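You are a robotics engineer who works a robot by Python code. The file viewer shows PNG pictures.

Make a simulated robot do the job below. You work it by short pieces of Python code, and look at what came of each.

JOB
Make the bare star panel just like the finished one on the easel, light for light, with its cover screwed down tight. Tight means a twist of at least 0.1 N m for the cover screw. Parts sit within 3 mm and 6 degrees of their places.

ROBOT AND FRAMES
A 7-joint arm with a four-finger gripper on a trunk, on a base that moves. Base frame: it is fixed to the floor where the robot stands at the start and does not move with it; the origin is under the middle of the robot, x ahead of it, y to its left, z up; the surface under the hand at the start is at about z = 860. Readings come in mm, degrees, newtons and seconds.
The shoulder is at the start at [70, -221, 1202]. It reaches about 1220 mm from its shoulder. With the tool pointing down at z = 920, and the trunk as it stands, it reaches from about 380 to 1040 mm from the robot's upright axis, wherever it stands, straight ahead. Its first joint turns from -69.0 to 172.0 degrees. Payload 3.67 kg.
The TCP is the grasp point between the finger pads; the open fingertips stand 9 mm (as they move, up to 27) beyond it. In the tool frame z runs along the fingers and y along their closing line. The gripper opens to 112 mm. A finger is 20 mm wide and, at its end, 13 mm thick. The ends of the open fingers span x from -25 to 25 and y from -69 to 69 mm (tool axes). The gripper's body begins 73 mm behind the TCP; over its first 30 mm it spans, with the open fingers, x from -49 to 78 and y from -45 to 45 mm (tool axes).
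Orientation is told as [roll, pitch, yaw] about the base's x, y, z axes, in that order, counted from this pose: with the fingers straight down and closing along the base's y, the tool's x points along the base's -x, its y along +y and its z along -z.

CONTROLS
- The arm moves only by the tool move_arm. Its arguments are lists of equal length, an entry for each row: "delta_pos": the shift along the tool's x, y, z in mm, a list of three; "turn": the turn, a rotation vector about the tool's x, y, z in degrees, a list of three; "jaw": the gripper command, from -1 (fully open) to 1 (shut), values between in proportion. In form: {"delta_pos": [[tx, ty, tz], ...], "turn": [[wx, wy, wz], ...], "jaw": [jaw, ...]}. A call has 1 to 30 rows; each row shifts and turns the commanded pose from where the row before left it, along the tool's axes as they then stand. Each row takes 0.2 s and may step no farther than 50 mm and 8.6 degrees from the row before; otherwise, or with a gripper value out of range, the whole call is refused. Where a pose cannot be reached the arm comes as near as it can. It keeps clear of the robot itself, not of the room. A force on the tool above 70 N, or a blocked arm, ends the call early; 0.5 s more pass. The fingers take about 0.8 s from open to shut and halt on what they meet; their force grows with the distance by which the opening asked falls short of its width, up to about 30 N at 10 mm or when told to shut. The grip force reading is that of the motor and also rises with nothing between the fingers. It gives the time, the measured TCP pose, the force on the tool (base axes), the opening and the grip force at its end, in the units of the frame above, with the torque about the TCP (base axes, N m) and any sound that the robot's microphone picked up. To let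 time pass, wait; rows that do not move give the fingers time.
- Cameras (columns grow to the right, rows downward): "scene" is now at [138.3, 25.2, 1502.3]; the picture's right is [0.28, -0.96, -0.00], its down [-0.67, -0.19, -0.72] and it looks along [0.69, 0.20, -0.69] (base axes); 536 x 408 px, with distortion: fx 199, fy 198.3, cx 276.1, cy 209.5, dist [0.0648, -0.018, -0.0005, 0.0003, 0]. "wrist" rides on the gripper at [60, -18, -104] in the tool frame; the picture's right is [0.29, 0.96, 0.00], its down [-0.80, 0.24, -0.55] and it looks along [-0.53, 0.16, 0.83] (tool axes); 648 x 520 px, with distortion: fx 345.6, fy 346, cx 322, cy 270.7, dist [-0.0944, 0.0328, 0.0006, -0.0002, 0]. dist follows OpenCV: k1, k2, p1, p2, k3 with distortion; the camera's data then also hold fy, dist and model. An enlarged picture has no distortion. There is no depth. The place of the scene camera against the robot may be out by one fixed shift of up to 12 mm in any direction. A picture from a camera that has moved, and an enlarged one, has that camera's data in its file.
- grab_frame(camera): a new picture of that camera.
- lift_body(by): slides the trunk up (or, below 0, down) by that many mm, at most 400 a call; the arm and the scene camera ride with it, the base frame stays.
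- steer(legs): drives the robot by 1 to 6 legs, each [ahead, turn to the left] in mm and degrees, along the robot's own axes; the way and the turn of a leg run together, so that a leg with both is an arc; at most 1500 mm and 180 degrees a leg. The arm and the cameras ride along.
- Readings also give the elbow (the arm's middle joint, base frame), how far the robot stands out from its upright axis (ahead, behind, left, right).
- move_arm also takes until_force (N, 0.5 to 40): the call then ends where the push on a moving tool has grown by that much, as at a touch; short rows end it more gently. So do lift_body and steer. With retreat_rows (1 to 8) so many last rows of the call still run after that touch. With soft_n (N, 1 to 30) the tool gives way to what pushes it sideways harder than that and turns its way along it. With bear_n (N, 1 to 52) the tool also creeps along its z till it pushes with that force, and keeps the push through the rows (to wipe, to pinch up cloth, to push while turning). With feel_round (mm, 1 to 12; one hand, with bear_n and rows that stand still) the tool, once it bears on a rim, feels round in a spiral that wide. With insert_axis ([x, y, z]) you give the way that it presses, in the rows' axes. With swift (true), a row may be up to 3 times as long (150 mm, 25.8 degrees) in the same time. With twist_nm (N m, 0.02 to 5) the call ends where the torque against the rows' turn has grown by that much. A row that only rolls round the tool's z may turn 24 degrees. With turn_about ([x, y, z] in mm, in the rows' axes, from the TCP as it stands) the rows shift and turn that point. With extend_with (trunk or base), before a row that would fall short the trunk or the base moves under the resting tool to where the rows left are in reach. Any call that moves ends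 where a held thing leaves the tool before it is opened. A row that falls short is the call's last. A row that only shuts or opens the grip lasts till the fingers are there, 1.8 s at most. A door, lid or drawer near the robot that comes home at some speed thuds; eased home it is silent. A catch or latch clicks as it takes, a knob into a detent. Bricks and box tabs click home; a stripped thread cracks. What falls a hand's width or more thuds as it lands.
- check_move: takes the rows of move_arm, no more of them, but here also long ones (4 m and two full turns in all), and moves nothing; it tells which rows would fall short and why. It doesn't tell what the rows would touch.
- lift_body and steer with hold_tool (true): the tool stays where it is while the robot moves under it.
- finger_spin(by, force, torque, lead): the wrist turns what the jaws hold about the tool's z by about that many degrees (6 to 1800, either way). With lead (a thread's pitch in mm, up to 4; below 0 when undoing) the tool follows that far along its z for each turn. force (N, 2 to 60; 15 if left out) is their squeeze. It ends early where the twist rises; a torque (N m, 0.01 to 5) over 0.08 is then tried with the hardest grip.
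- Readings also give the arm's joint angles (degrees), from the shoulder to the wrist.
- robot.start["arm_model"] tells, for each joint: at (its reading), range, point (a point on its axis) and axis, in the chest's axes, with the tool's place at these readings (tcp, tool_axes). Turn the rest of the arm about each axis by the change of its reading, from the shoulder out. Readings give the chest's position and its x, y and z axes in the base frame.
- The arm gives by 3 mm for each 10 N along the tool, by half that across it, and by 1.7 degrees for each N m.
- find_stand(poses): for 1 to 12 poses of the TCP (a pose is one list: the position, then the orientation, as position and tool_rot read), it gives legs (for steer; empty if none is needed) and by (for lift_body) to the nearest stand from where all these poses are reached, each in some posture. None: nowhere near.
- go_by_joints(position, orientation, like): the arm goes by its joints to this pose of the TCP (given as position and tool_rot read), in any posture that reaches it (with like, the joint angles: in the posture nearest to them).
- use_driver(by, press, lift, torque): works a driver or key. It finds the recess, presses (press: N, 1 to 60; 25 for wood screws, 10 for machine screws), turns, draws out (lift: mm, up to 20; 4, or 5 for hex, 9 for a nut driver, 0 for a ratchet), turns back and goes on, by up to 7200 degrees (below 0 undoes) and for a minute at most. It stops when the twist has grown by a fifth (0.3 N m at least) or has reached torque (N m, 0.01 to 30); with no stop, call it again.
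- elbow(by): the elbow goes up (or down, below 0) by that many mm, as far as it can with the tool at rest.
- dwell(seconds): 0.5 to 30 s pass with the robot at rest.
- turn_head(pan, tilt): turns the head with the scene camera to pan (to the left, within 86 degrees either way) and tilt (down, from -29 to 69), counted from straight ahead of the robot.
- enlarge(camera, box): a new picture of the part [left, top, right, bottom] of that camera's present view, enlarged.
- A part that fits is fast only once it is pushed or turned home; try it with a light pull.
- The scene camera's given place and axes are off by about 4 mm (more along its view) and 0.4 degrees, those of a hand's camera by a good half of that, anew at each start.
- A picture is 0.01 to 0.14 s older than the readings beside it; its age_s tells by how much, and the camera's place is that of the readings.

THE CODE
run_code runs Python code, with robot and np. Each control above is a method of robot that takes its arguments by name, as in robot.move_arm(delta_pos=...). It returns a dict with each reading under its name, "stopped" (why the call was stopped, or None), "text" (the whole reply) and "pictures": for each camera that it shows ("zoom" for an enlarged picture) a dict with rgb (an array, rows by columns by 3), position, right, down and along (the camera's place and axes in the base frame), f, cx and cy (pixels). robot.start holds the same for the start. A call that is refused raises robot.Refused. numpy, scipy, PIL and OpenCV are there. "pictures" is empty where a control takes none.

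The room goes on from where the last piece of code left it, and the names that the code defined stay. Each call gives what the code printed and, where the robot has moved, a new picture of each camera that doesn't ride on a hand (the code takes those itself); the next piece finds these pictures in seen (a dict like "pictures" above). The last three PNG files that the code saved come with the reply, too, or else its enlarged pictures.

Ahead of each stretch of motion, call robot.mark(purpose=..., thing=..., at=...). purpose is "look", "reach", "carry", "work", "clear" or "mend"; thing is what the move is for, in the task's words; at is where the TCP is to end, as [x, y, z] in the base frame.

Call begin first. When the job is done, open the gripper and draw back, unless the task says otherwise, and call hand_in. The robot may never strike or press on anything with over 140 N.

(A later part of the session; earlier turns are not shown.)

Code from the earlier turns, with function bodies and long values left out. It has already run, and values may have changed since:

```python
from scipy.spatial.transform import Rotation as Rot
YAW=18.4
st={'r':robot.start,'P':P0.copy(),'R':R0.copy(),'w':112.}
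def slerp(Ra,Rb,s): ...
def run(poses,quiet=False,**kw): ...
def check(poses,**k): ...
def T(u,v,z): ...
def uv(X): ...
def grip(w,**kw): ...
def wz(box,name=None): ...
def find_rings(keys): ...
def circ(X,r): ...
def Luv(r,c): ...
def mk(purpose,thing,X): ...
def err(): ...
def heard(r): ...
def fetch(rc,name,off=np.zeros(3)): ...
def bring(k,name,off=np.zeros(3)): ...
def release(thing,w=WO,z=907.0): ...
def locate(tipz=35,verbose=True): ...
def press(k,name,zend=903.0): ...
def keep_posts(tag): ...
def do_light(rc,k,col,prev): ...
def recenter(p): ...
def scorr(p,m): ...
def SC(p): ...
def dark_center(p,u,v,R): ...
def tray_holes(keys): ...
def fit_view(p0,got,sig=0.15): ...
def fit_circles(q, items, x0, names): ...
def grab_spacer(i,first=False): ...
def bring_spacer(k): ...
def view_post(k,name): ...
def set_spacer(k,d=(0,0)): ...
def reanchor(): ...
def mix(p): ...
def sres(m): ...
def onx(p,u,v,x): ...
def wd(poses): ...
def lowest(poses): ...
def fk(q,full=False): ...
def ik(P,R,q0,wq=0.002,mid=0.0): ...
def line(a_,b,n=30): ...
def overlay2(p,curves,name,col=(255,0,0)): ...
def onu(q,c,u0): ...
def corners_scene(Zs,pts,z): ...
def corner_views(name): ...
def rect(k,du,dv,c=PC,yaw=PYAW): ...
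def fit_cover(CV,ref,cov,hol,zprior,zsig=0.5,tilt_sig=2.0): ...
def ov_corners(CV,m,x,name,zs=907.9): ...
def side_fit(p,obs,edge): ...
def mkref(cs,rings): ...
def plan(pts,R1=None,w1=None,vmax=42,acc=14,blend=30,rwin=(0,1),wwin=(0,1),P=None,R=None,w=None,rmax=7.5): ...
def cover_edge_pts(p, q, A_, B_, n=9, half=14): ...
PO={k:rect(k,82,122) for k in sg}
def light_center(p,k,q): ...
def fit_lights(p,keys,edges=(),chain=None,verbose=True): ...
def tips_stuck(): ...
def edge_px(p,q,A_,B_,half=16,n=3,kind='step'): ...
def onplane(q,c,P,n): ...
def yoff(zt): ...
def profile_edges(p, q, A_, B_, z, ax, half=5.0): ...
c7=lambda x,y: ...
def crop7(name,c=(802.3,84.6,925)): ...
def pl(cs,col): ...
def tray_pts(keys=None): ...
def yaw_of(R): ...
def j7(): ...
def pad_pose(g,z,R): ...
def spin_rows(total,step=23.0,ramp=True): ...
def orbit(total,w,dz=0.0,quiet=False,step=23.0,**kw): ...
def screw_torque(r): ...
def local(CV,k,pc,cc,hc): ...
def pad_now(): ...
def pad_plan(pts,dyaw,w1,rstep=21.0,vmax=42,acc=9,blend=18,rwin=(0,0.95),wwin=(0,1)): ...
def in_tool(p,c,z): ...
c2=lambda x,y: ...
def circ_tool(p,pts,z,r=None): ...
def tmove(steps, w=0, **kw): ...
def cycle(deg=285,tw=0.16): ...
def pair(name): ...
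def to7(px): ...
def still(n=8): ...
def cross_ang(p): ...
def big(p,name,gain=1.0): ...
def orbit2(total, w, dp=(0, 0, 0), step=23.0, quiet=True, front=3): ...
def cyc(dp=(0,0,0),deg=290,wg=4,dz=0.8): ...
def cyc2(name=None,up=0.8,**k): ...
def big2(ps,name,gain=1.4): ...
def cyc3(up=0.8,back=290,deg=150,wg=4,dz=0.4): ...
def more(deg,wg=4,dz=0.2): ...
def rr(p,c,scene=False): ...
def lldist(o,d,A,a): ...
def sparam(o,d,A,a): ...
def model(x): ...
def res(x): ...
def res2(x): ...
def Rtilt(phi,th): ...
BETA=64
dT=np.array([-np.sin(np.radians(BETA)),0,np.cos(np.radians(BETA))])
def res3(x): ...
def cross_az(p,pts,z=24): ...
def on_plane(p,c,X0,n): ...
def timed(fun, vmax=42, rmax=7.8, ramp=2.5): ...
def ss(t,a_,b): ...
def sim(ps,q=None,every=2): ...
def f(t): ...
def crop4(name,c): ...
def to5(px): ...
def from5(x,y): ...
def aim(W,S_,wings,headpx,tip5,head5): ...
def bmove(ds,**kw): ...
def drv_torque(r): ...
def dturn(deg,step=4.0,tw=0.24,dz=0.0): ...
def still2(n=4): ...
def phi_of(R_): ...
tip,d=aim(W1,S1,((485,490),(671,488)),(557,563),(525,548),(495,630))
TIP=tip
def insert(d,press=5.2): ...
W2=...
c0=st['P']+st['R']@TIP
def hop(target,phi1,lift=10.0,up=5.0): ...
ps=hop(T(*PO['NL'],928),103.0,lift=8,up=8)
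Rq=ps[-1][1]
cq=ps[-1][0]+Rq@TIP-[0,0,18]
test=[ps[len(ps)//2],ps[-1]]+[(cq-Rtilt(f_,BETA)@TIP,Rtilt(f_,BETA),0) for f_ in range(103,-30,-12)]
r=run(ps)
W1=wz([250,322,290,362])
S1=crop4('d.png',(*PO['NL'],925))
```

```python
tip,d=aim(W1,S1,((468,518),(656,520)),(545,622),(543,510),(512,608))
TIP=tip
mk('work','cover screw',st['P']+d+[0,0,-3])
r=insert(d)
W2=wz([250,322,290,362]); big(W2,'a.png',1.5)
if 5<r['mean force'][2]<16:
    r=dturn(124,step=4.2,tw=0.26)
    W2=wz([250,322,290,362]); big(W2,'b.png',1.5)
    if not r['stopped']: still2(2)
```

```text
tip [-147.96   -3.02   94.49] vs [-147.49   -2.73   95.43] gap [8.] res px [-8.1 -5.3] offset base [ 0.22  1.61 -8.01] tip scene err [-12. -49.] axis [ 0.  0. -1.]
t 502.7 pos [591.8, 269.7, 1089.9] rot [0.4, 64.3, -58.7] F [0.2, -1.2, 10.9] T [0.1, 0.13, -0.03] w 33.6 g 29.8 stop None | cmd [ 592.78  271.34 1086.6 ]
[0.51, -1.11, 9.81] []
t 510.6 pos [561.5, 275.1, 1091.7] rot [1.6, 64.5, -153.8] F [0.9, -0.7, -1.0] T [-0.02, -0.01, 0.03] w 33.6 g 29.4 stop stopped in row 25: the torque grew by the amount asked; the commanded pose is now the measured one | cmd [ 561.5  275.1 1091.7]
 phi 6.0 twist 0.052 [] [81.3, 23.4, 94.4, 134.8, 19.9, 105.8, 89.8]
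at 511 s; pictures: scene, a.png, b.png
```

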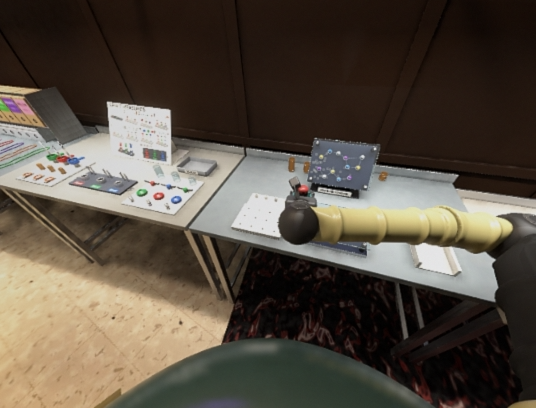

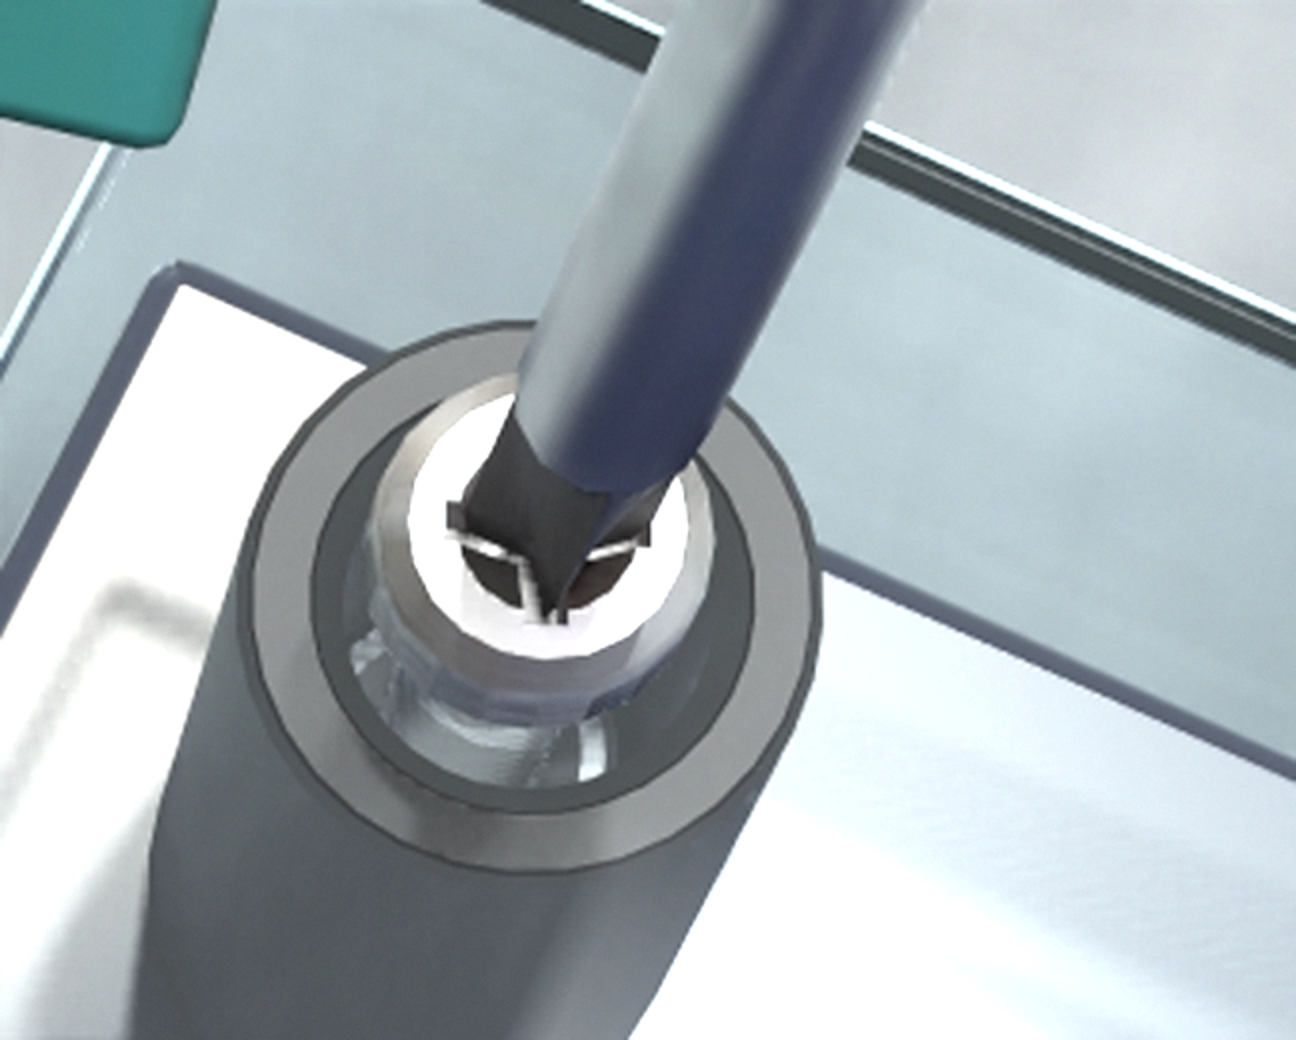

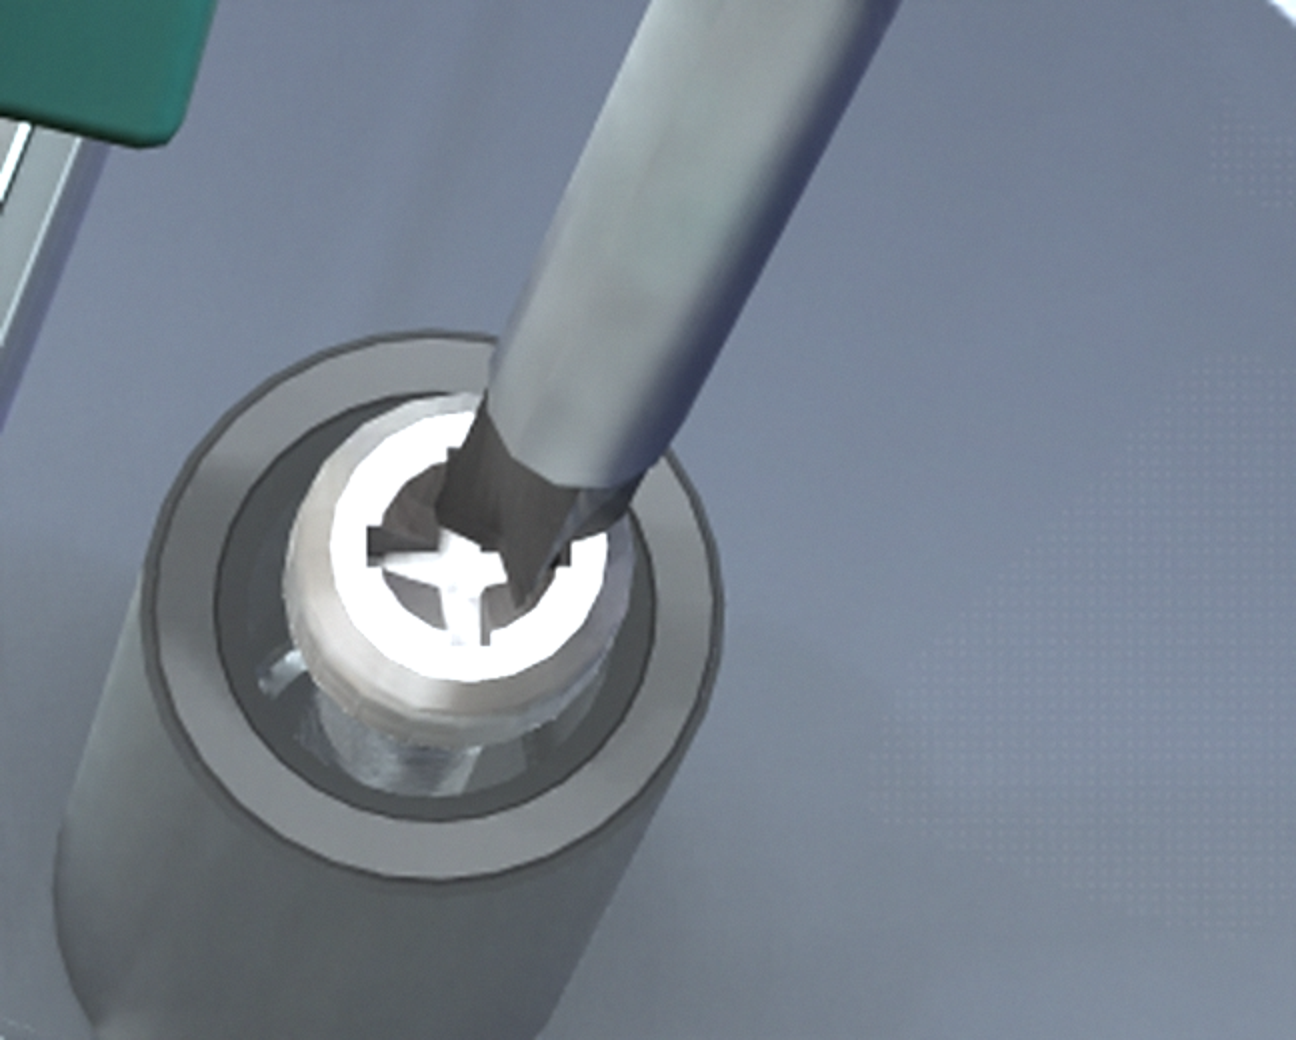

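```python
reanchor(); c0=st['P']+st['R']@TIP; print(uv(c0),phi_of(st['R']))
Lw,Rw=[on_plane(W2,c2(*c),TIP-dT*6.5,dT) for c in ((437,513),(626,515))]; TIP=(Lw+Rw)/2+dT*6.5; print(TIP)
ps=hop(T(*PO['NR'],928),153.0,lift=8,up=10)
Rq=ps[-1][1]; cq=ps[-1][0]+Rq@TIP-[0,0,16]
test=ps[3::3]+[ps[-1]]+[(cq-Rtilt(f_,BETA)@TIP,Rtilt(f_,BETA),0) for f_ in range(153,40,-12)]
txt=check(test); print(len(ps),txt); q_=sim(ps,every=3)
if txt.startswith('every'):
    mk('carry','screwdriver',ps[-1][0])
    r=run(ps); print(r['joint angles'])
    W1=wz([250,322,290,362]); big(W1,'b.png',1.5); S1=crop4('d.png',(*PO['NR'],925))
```

```text
[640.82  87.15 917.64] 6.06303776638272
[-147.97   -3.98   94.45]
22 every row is in reach
0 tcp [ 620.   84. 1100.] tip [641.  88. 926.] cam [ 558.   97. 1215.] wr [ 400.   61. 1206.] [ 83.  23.  95. 135.  21. 106.  90.] 1 0.0
3 tcp [ 622.   61. 1105.] tip [641.  70. 931.] cam [ 560.   56. 1220.] wr [ 418.  -22. 1212.] [ 84.  34.  95. 139.  24.  85.  81.] 11 0.0
6 tcp [ 628.   16. 1109.] tip [641.  31. 935.] cam [ 573.  -13. 1225.] wr [ 473. -140. 1217.] [ 87.  50.  93. 138.  37.  50.  61.] 12 0.0
9 tcp [ 636.  -30. 1111.] tip [641. -12. 936.] cam [ 597.  -78. 1227.] wr [ 554. -234. 1219.] [ 93.  59.  87. 130.  87.  25.   4.] 28 0.0
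12 tcp [ 644.  -74. 1111.] tip [641. -55. 937.] cam [ 627. -133. 1227.] wr [ 648. -294. 1220.] [ 78.  59. 105. 118. 130.  47. -50.] 12 0.0
15 tcp [ 652. -114. 1110.] tip [640. -98. 936.] cam [ 659. -176. 1226.] wr [ 741. -315. 1219.] [ 76.  55. 108. 105. 143.  73. -71.] 9 0.0
18 tcp [ 658. -148. 1107.] tip [ 640. -138.  933.] cam [ 689. -201. 1223.] wr [ 818. -298. 1215.] [ 78.  48. 107.  94. 147.  97. -83.] 8 0.0
21 tcp [ 660. -161. 1102.] tip [ 640. -155.  928.] cam [ 705. -204. 1218.] wr [ 856. -261. 1210.] [ 80.  43. 105.  88. 147. 111. -92.] 2 0.0
t 516.1 pos [677.0, 55.7, 1102.3] rot [0.4, 63.8, -8.3] F [0.9, 0.2, -0.6] T [-0.01, -0.02, 0.0] w 33.6 g 29.5 stop None | cmd [ 677.03   55.88 1102.4 ]
[80.9, 43.5, 102.6, 88.6, 147.5, 109.8, -93.2]
at 516 s; pictures: scene, b.png, d.png
```

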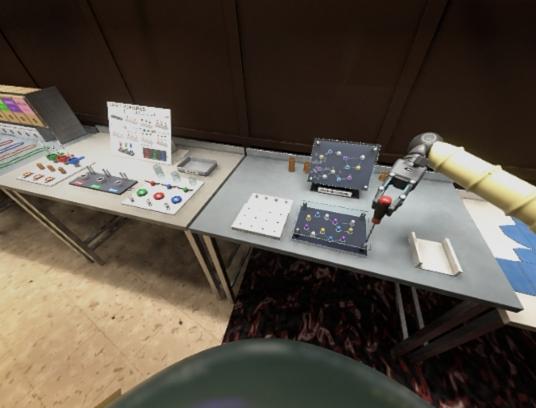

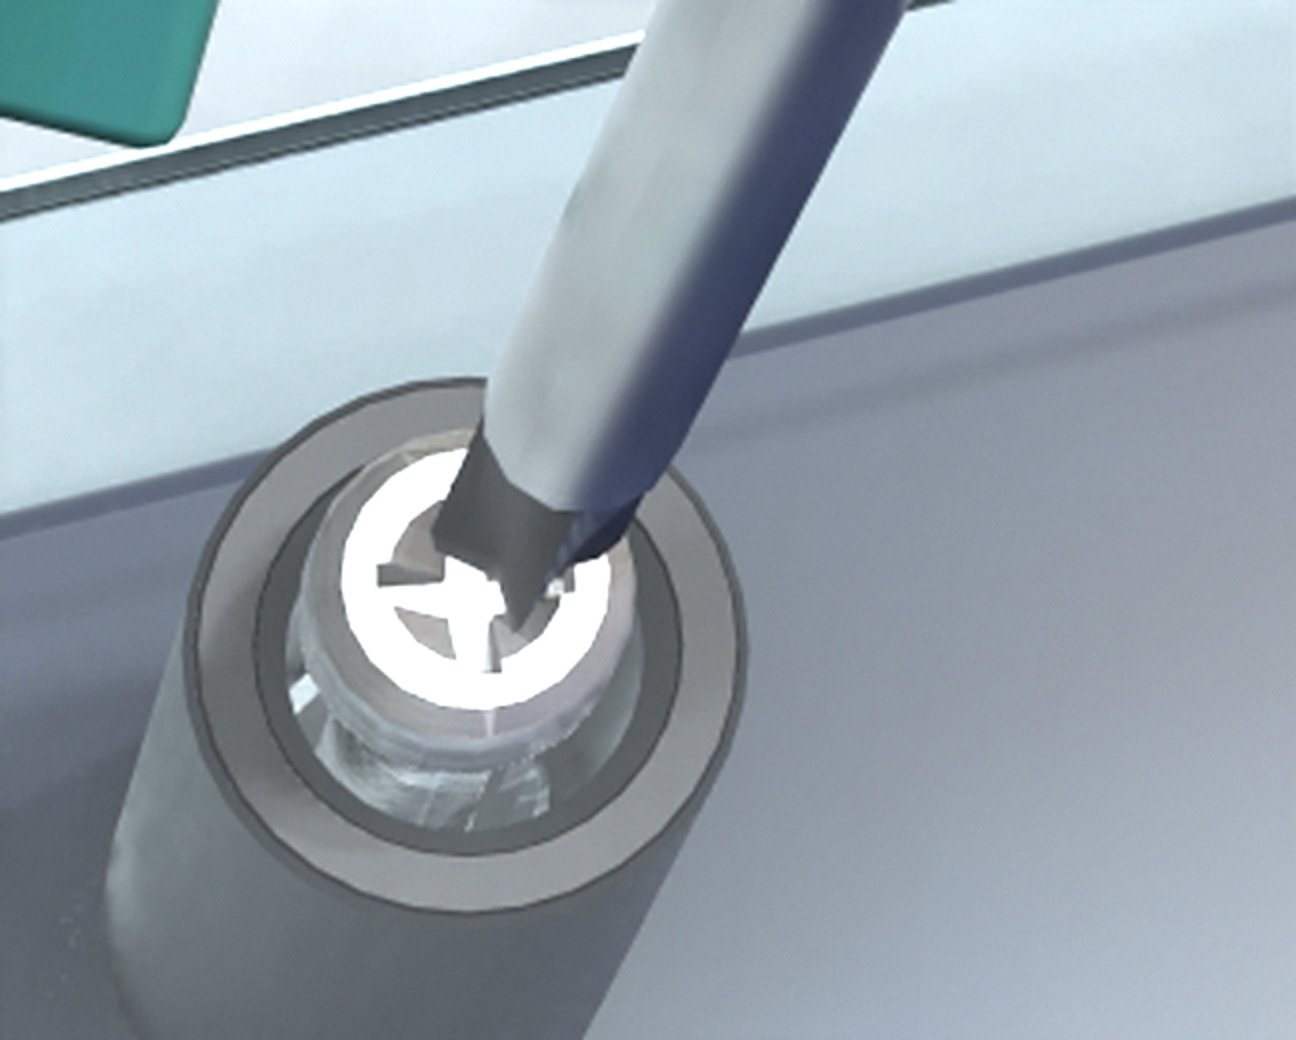

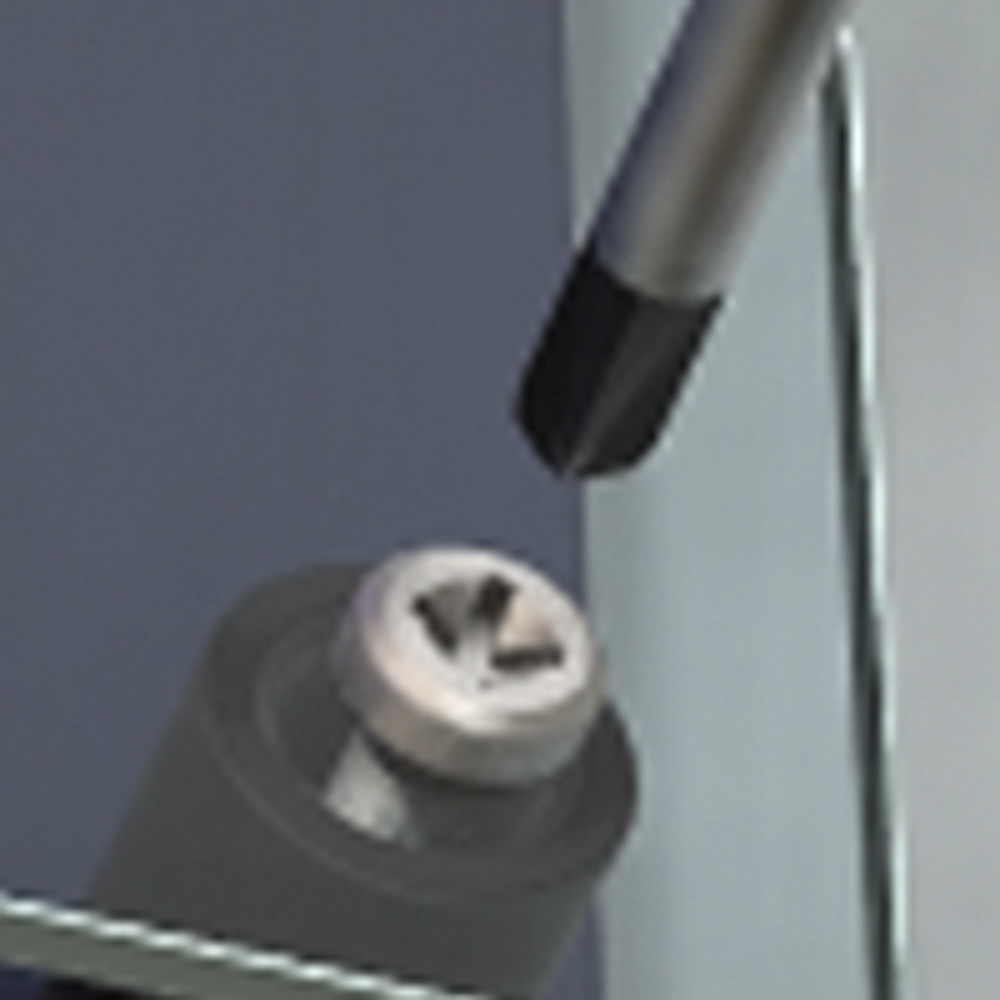

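```python
tip,d=aim(W1,S1,((433,537),(621,539)),(476,578),(568,475),(486,630))
TIP=tip
mk('work','cover screw',st['P']+d+[0,0,-3])
r=insert(d)
W2=wz([250,322,290,362]); big(W2,'a.png',1.5)
if 5<r['mean force'][2]<16:
    r=dturn(105,step=4.2,tw=0.26)
    W2=wz([250,322,290,362]); big(W2,'b.png',1.5)
    if not r['stopped']: still2(2)
```

```text
tip [-148.32   -3.96   93.74] vs [-147.97   -3.98   94.45] gap [8.2] res px [6.1 4. ] offset base [-3.11 -0.06 -8.18] tip scene err [-44. -29.] axis [ 0.    0.01 -1.  ]
t 517.5 pos [674.0, 55.4, 1090.5] rot [0.0, 63.9, -8.5] F [0.3, -0.7, 11.0] T [-0.12, 0.06, 0.07] w 33.6 g 29.8 stop None | cmd [ 673.92   55.82 1086.42]
[1.08, -0.62, 11.04] []
t 524.3 pos [664.8, 39.6, 1092.8] rot [0.9, 64.3, -68.3] F [-0.5, 0.3, -0.9] T [-0.04, -0.01, -0.01] w 33.6 g 29.6 stop stopped in row 16: the torque grew by the amount asked; the commanded pose is now the measured one | cmd [ 664.8   39.6 1092.8]
 phi 92.3 twist -0.016 [] [77.0, 68.0, 102.9, 114.9, 140.4, 52.8, -64.8]
at 524 s; pictures: scene, a.png, b.png
```

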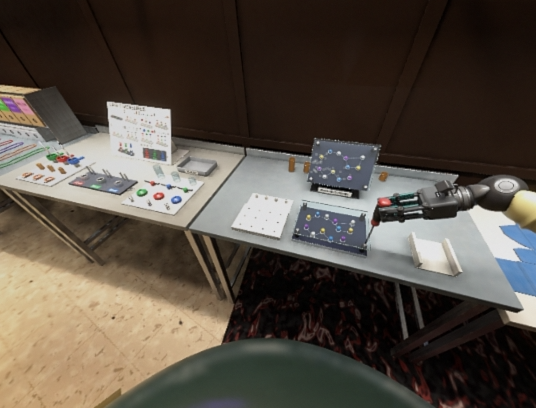

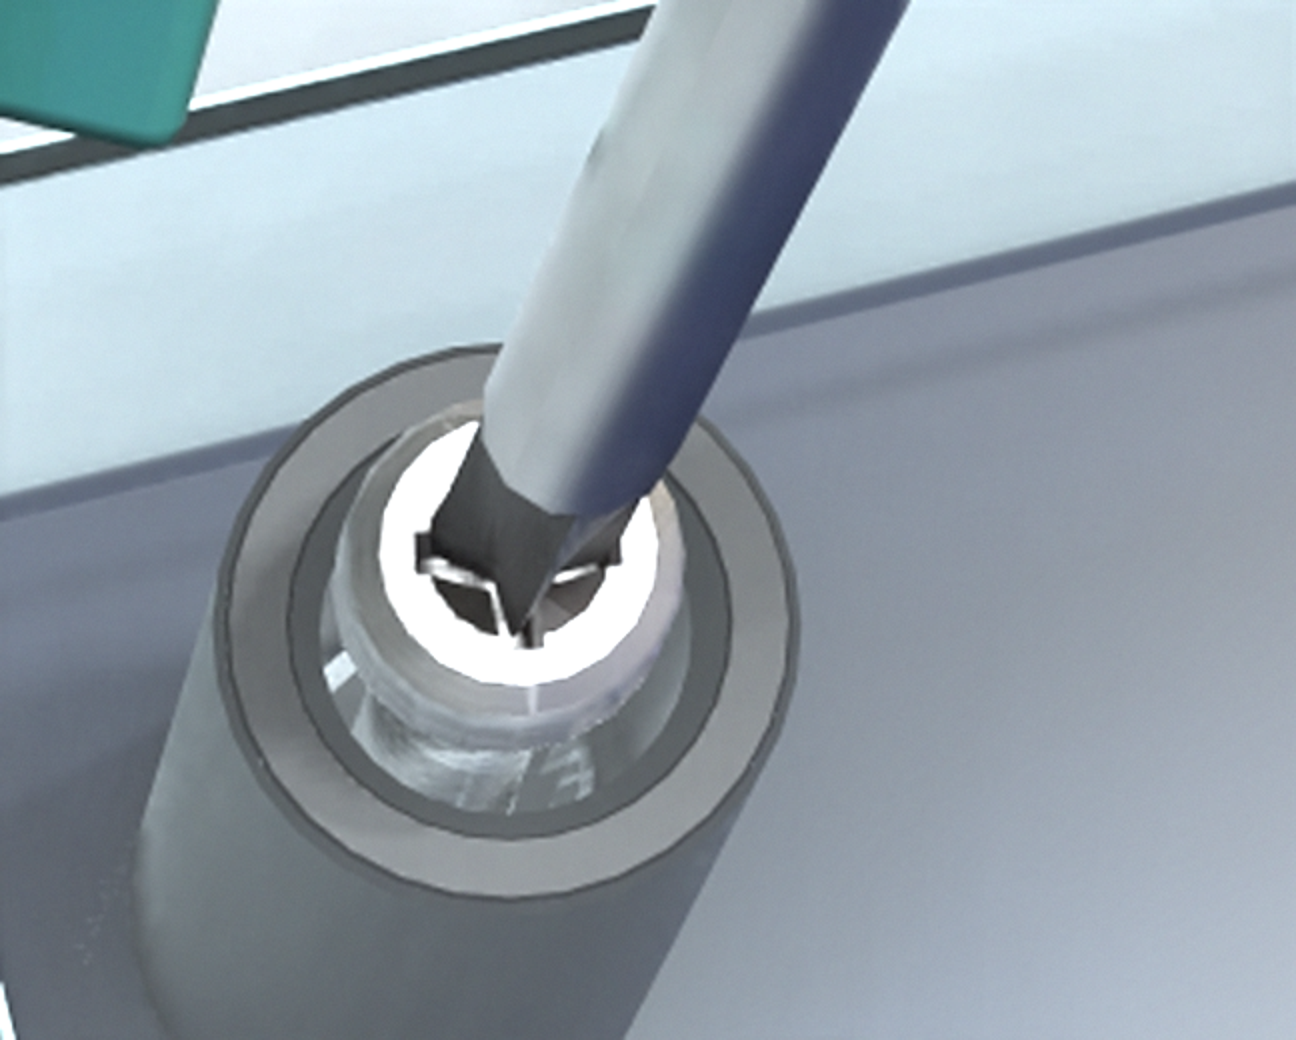

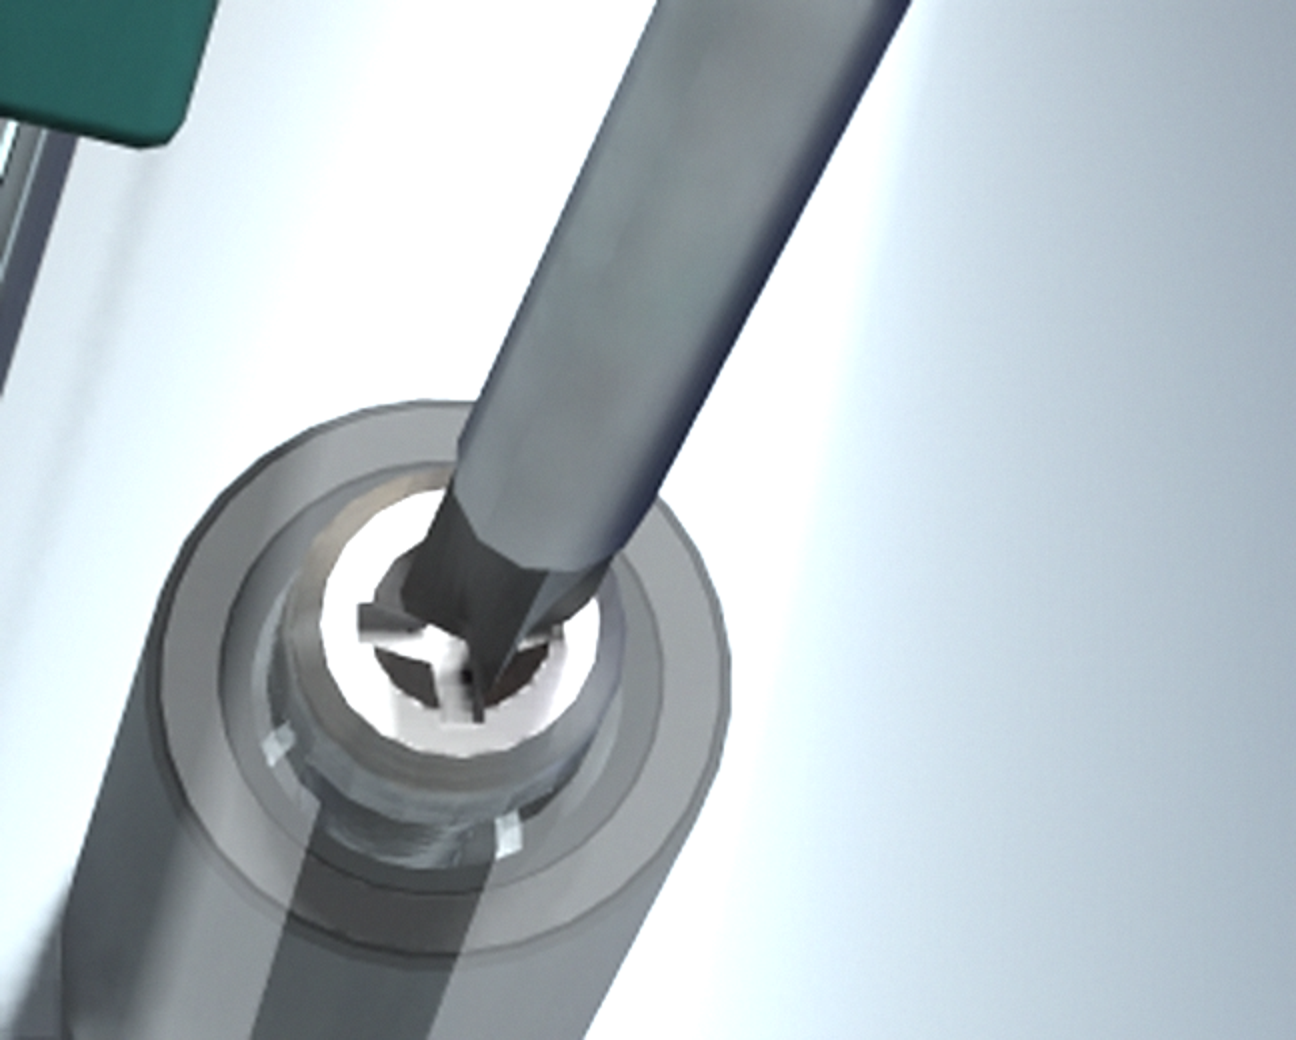

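```python
S1=crop4('d.png',(*PO['NR'],925))
reanchor()
Lw,Rw=[on_plane(W2,c2(*c),TIP-dT*6.5,dT) for c in ((401,596),(590,598))]; TIP=(Lw+Rw)/2+dT*6.5
up=W2['R'].T@np.array([0,0,-1.]); X=on_plane(W2,c2(460,622),TIP+up*0.5,up); d=W2['R']@(X-TIP); print(TIP,d)
r=bmove([[d[0],d[1],-1.0],[d[0],d[1],-3.0],[d[0],d[1],-5.5],[d[0],d[1],-8.0],[d[0],d[1],-8.0],[d[0],d[1],-8.0]]); print(r['mean force'])
W2=wz([250,322,290,362]); big(W2,'a.png',1.5)
if 5<r['mean force'][2]<16:
    r=dturn(10,step=3.4,tw=0.4); still2(4)
    W2=wz([250,322,290,362]); big(W2,'b.png',1.5)
```

```text
[-149.21   -4.52   91.91] [-0.95  0.91 -0.5 ]
t 525.6 pos [665.1, 39.6, 1090.6] rot [1.3, 64.8, -68.3] F [-1.0, -0.1, 15.3] T [0.16, 0.18, 0.09] w 33.6 g 29.5 stop None | cmd [ 663.63   40.67 1085.03]
[-0.23, -1.06, 13.44]
t 527.0 pos [661.5, 38.6, 1091.3] rot [2.3, 65.2, -76.5] F [0.9, -0.1, 12.7] T [0.22, -0.13, 0.37] w 33.6 g 30.0 stop None | cmd [ 660.73   39.32 1085.03]
 phi 82.6 twist 0.388 [] [77.4, 71.3, 101.2, 119.9, 135.8, 42.5, -58.2]
still twist [0.4  0.24 0.23 0.26] mean 0.283 F [1.02, -0.13, 12.63]
at 529 s; pictures: scene, d.png, a.png, b.png
```

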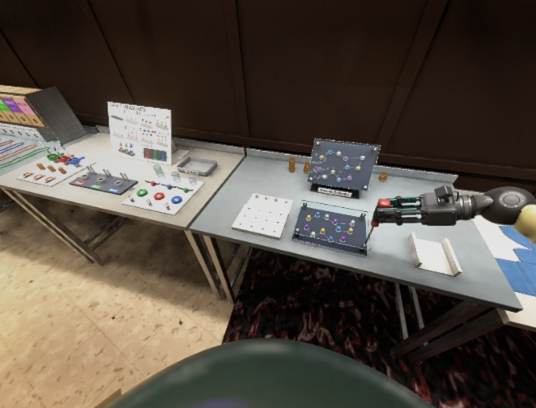

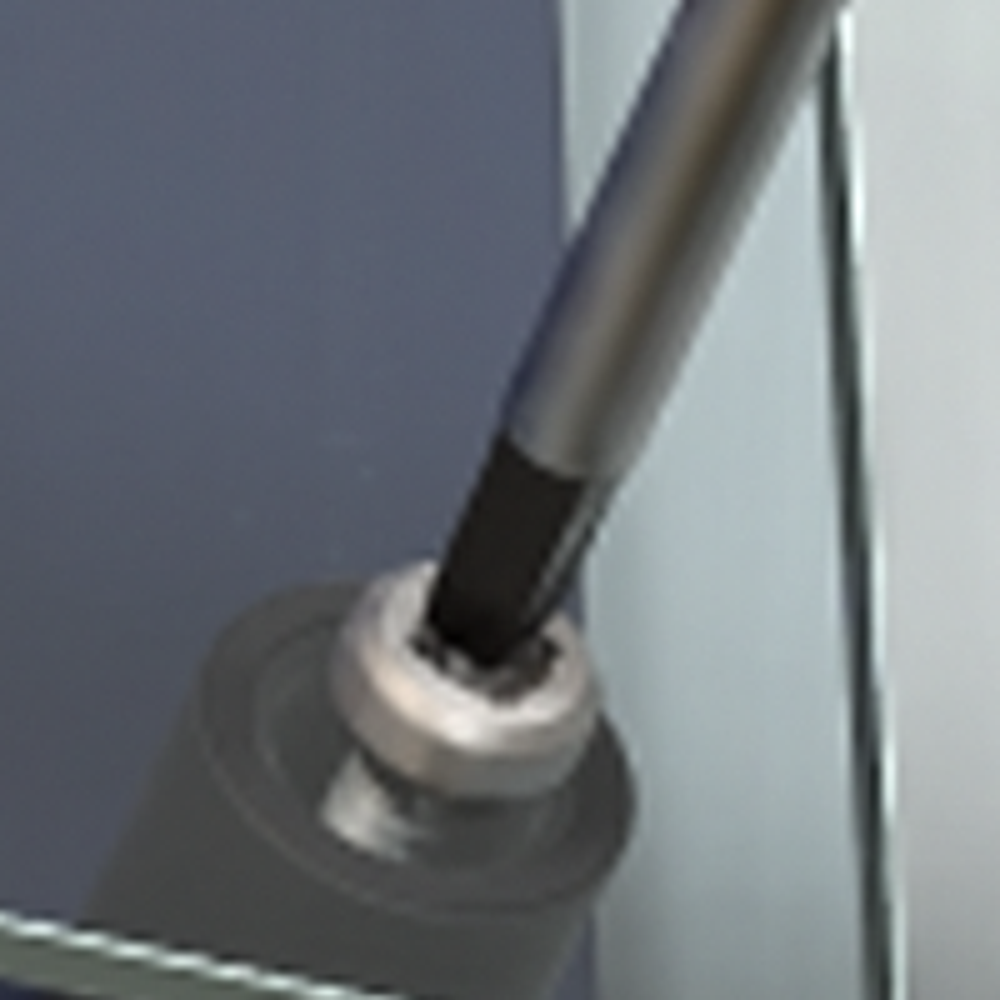

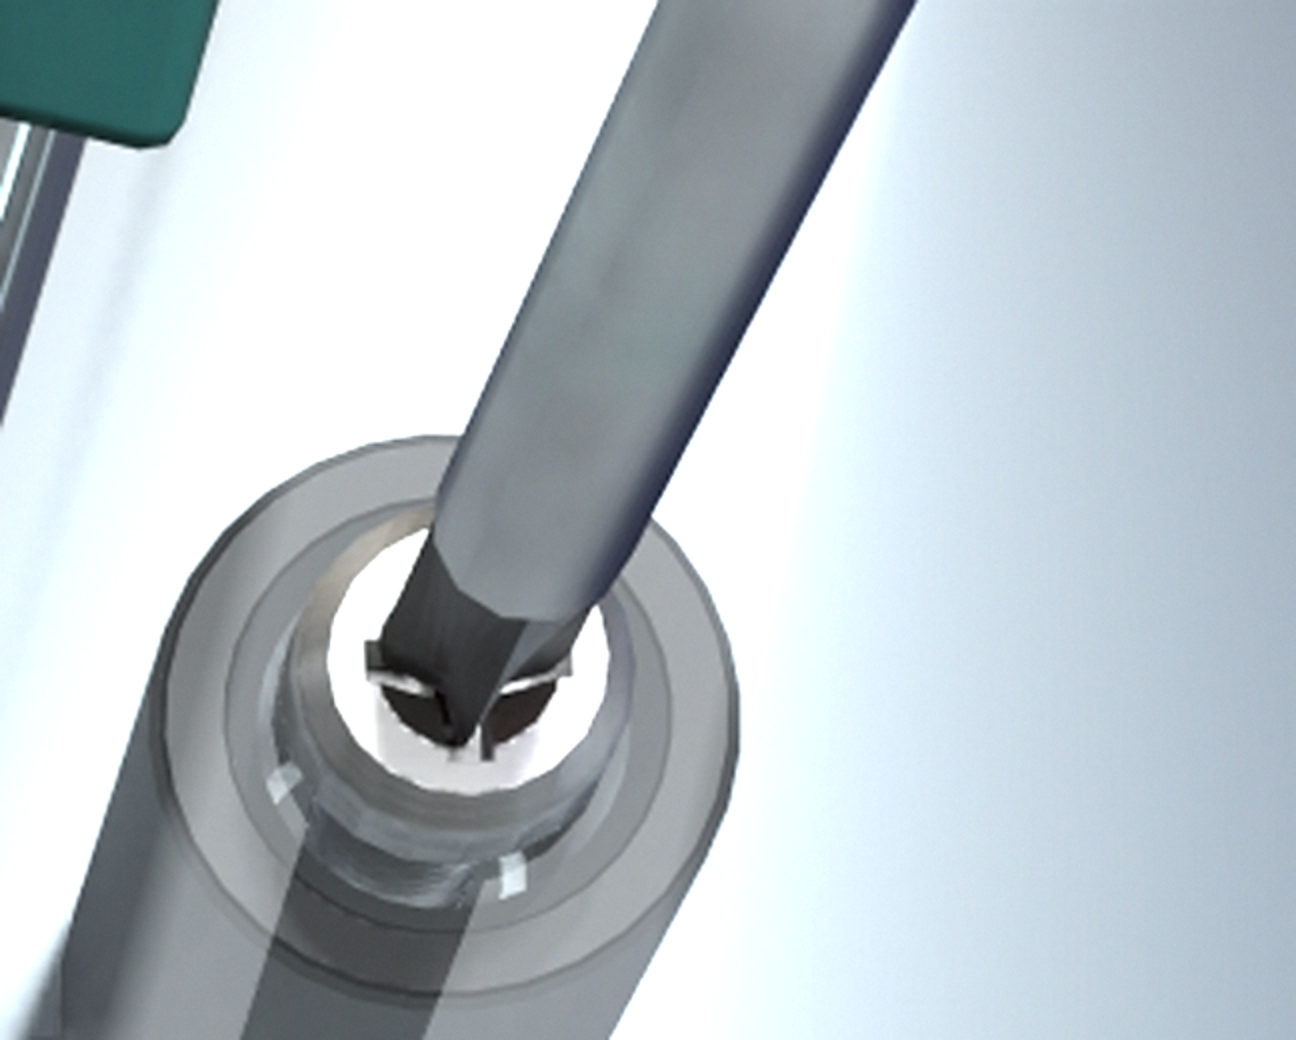

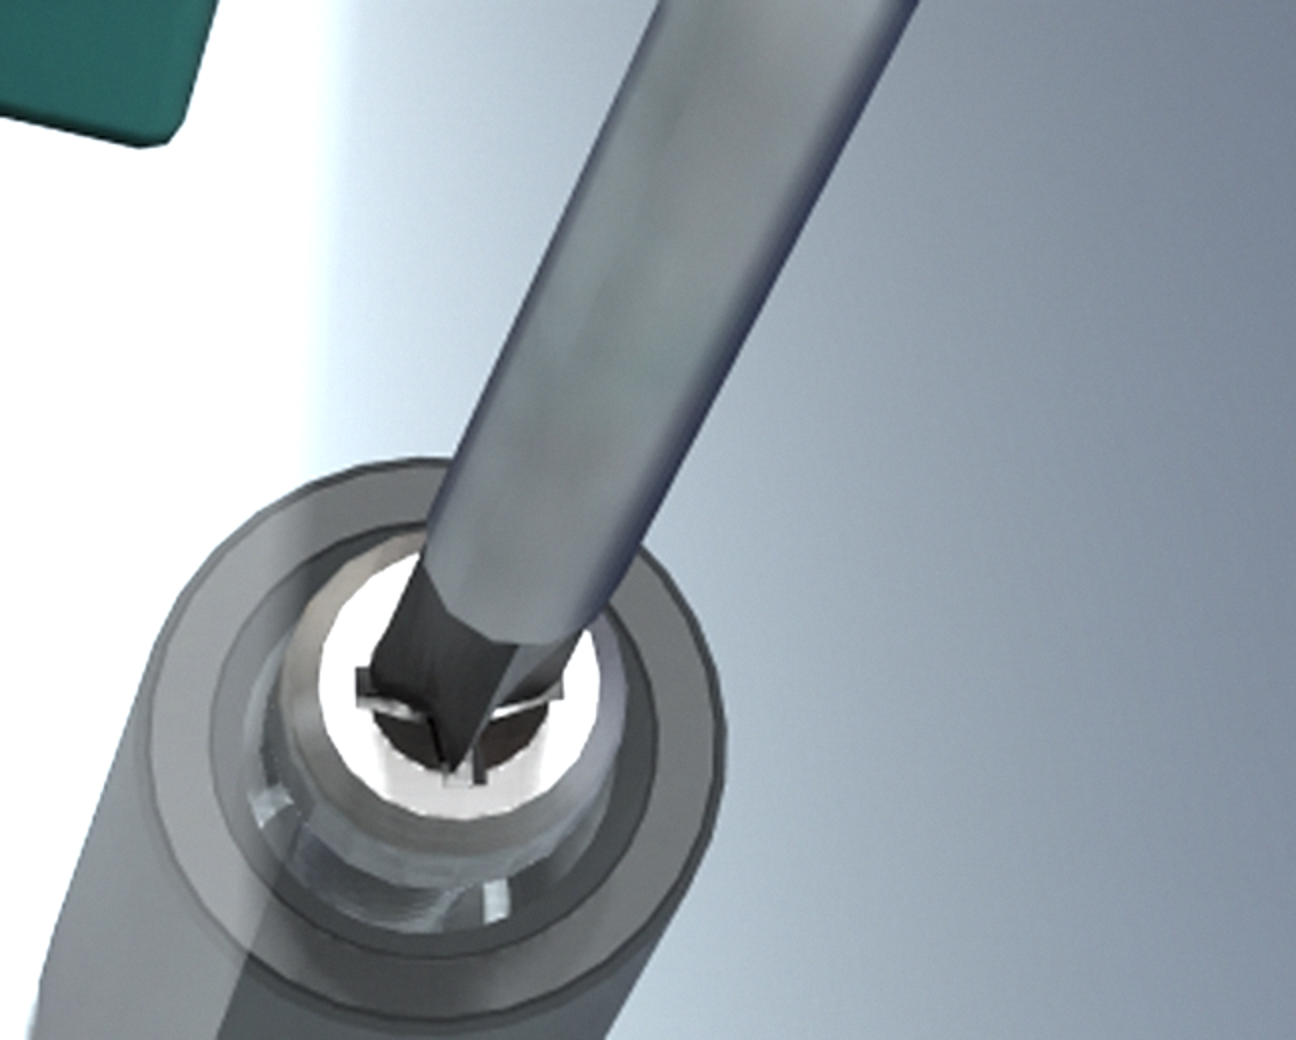

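```python
dT0=np.array([-np.sin(np.radians(BETA)),0,np.cos(np.radians(BETA))]); G=np.array([19.4,0,15.6])+dT0*10
TIP=on_plane(W2,c2(460,685),TIP-dT*2.6,dT)+dT*2.6
dT=(TIP-G)/np.linalg.norm(TIP-G); print(TIP,dT,np.degrees(np.arccos(dT@dT0)))
ax=np.cross(dT0,dT); Lc=Rot.from_rotvec(ax/np.linalg.norm(ax)*np.arccos(dT@dT0)).as_matrix()
def Rdrv(phi): return Rtilt(phi,BETA)@Lc.T
def hop(target,phi1,lift=10.0,up=5.0):
    c0=st['P']+st['R']@TIP; R0_=st['R'].copy(); ph0=phi_of(R0_@Lc); lean=R0_@Rdrv(ph0).T; target=np.array(target,float); c1=c0+[0,0,lift]
    def f(t):
        x=ss(t,0,1)*0.6+0.4*t
        R_=slerp(lean,np.eye(3),x)@Rdrv(ph0+(phi1-ph0)*x); c=c1+(target-c1)*ss(t,0,1); c[2]+=up*np.sin(np.pi*t)
        return c-R_@TIP,R_,0
    return [(st['P']+[0,0,lift*x],R0_,0) for x in ((0.45,1.0) if lift>9 else (1.0,))]+timed(f,rmax=7.8,ramp=2)
print(uv(st['P']+st['R']@TIP))
ps=hop(T(*PO['FR'],928),135.3,lift=17,up=8)
Rq=ps[-1][1]; cq=ps[-1][0]+Rq@TIP-[0,0,16]
test=ps[3::3]+[ps[-1]]+[(cq-Rdrv(f_)@TIP,Rdrv(f_),0) for f_ in range(135,15,-10)]
txt=check(test); print(len(ps),txt); q_=sim(ps,every=3)
mk('carry','screwdriver',ps[-1][0])
r=run(ps); print(r['joint angles'],heard(r))
W1=wz([250,326,290,366]); big(W1,'b.png',1.5); S1=crop4('d.png',(*PO['FR'],925))
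```

```text
[-149.98   -4.81   90.33] [-0.92 -0.03  0.4 ] 2.80096745091092
[ 638.37 -154.6   910.68]
11 every row is in reach
0 tcp [ 639. -171. 1093.] tip [ 638. -155.  918.] cam [ 613. -228. 1208.] wr [ 609. -390. 1199.] [ 79.  71. 101. 120. 134.  43. -55.] 3 0.0
3 tcp [ 661. -172. 1107.] tip [ 657. -155.  933.] cam [ 642. -233. 1222.] wr [ 662. -394. 1211.] [ 79.  67. 103. 113. 140.  52. -63.] 7 0.0
6 tcp [ 745. -173. 1110.] tip [ 735. -155.  936.] cam [ 751. -239. 1223.] wr [ 829. -380. 1210.] [ 79.  52. 105.  89. 147.  80. -79.] 9 0.0
9 tcp [ 817. -171. 1104.] tip [ 802. -155.  930.] cam [ 845. -232. 1216.] wr [ 968. -337. 1202.] [ 82.  36. 103.  63. 147. 107. -94.] 7 0.0
10 tcp [ 820. -171. 1102.] tip [ 804. -155.  928.] cam [ 851. -231. 1214.] wr [ 978. -330. 1200.] [ 83.  34. 103.  61. 147. 109. -95.] 2 0.0
t 531.6 pos [833.7, 95.9, 1101.1] rot [3.6, 66.5, -23.3] F [0.1, 0.9, -1.6] T [-0.01, -0.04, 0.0] w 33.6 g 29.9 stop None | cmd [ 832.34   97.04 1101.7 ]
[82.1, 34.5, 103.4, 61.0, 146.7, 109.3, -95.0] []
at 532 s; pictures: scene, b.png, d.png
```

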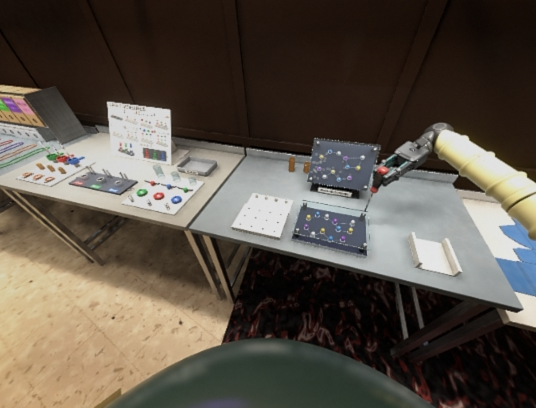

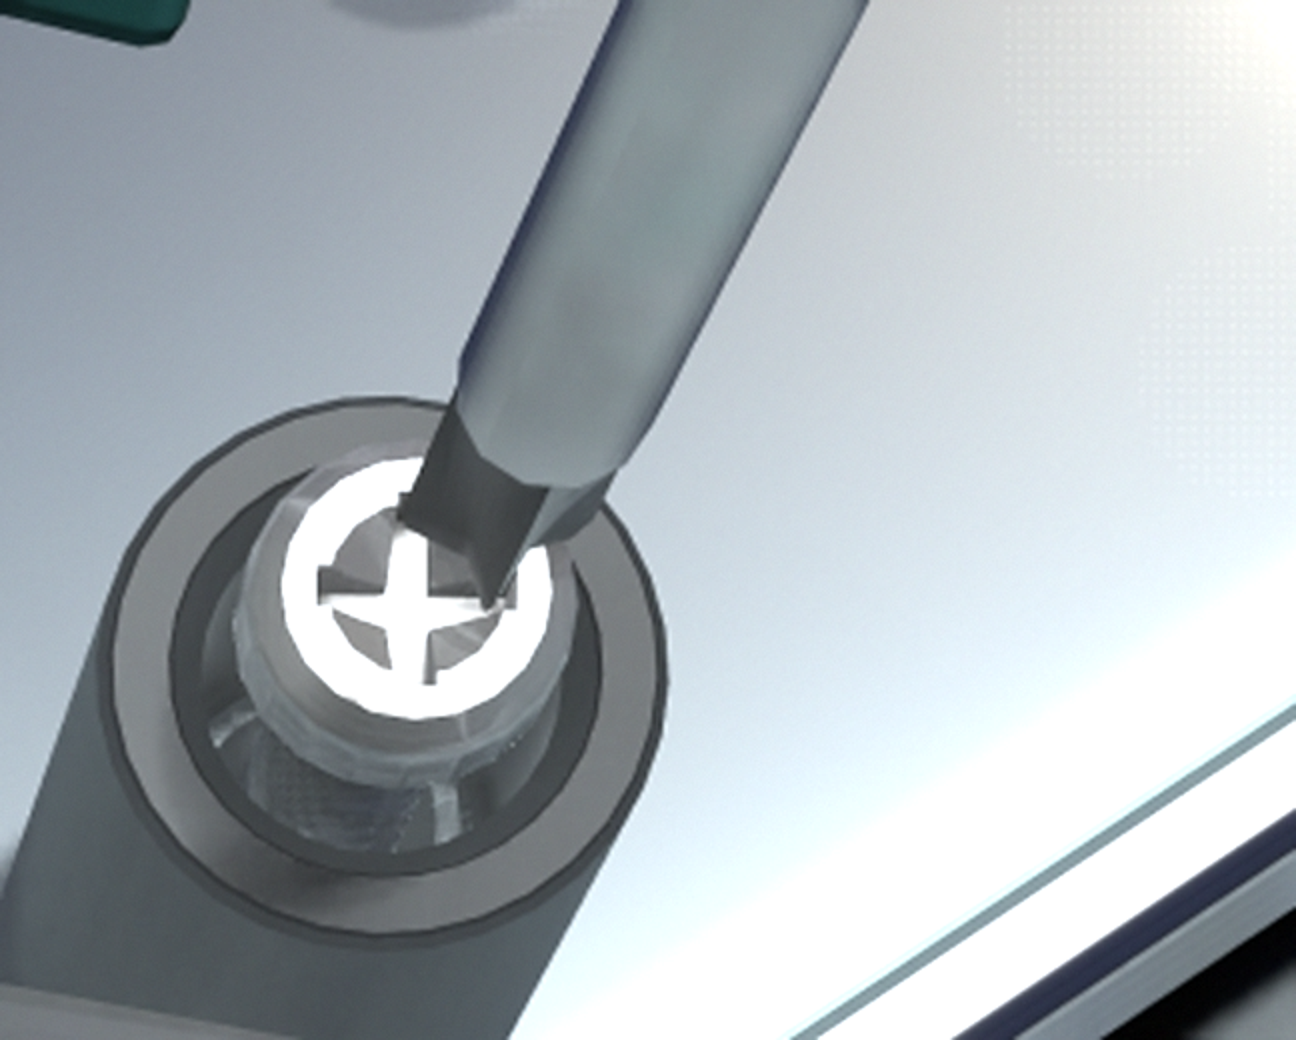

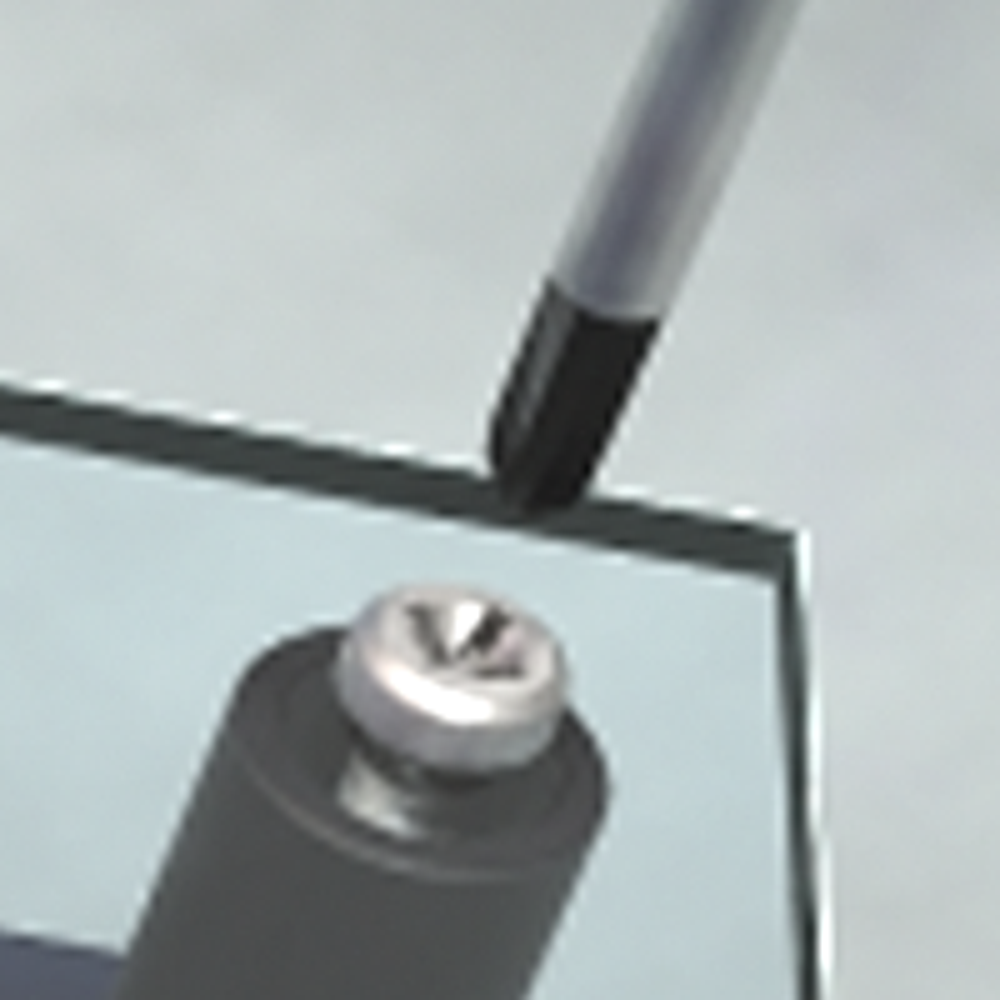

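```python
tip,d=aim(W1,S1,((399,516),(591,517)),(417,586),(523,512),(461,638))
TIP=tip
mk('work','cover screw',st['P']+d+[0,0,-3])
r=insert(d,press=4.8)
W2=wz([250,326,290,366]); big(W2,'a.png',1.5)
if 5<r['mean force'][2]<16:
    r=dturn(112,step=4.0,tw=0.25)
    W2=wz([250,326,290,366]); big(W2,'b.png',1.5)
    if not r['stopped']:
        for i in range(2):
            r_=robot.dwell(seconds=0.5); print(drv_torque(r_),heard(r_))
```

```text
tip [-149.66   -4.56   91.08] vs [-149.98   -4.81   90.33] gap [7.4] res px [1.1 0.8] offset base [-2.35  0.2  -7.39] tip scene err [ -9. -28.] axis [-0.  0. -1.]
t 533.4 pos [831.9, 95.8, 1089.4] rot [3.4, 66.5, -23.3] F [1.2, 0.0, 8.3] T [-0.07, 0.01, -0.01] w 33.6 g 30.2 stop None | cmd [ 829.99   97.24 1086.91]
[0.72, -1.22, 8.3] []
t 540.1 pos [808.0, 82.9, 1092.3] rot [4.2, 66.6, -91.3] F [0.6, -0.8, -0.6] T [-0.03, -0.01, 0.0] w 33.6 g 29.4 stop stopped in row 18: the torque grew by the amount asked; the commanded pose is now the measured one | cmd [ 808.    82.9 1092.3]
 phi 65.7 twist 0.017 [] [83.0, 62.5, 95.4, 106.8, 127.1, 31.6, -46.7]
at 540 s; pictures: scene, a.png, b.png
```

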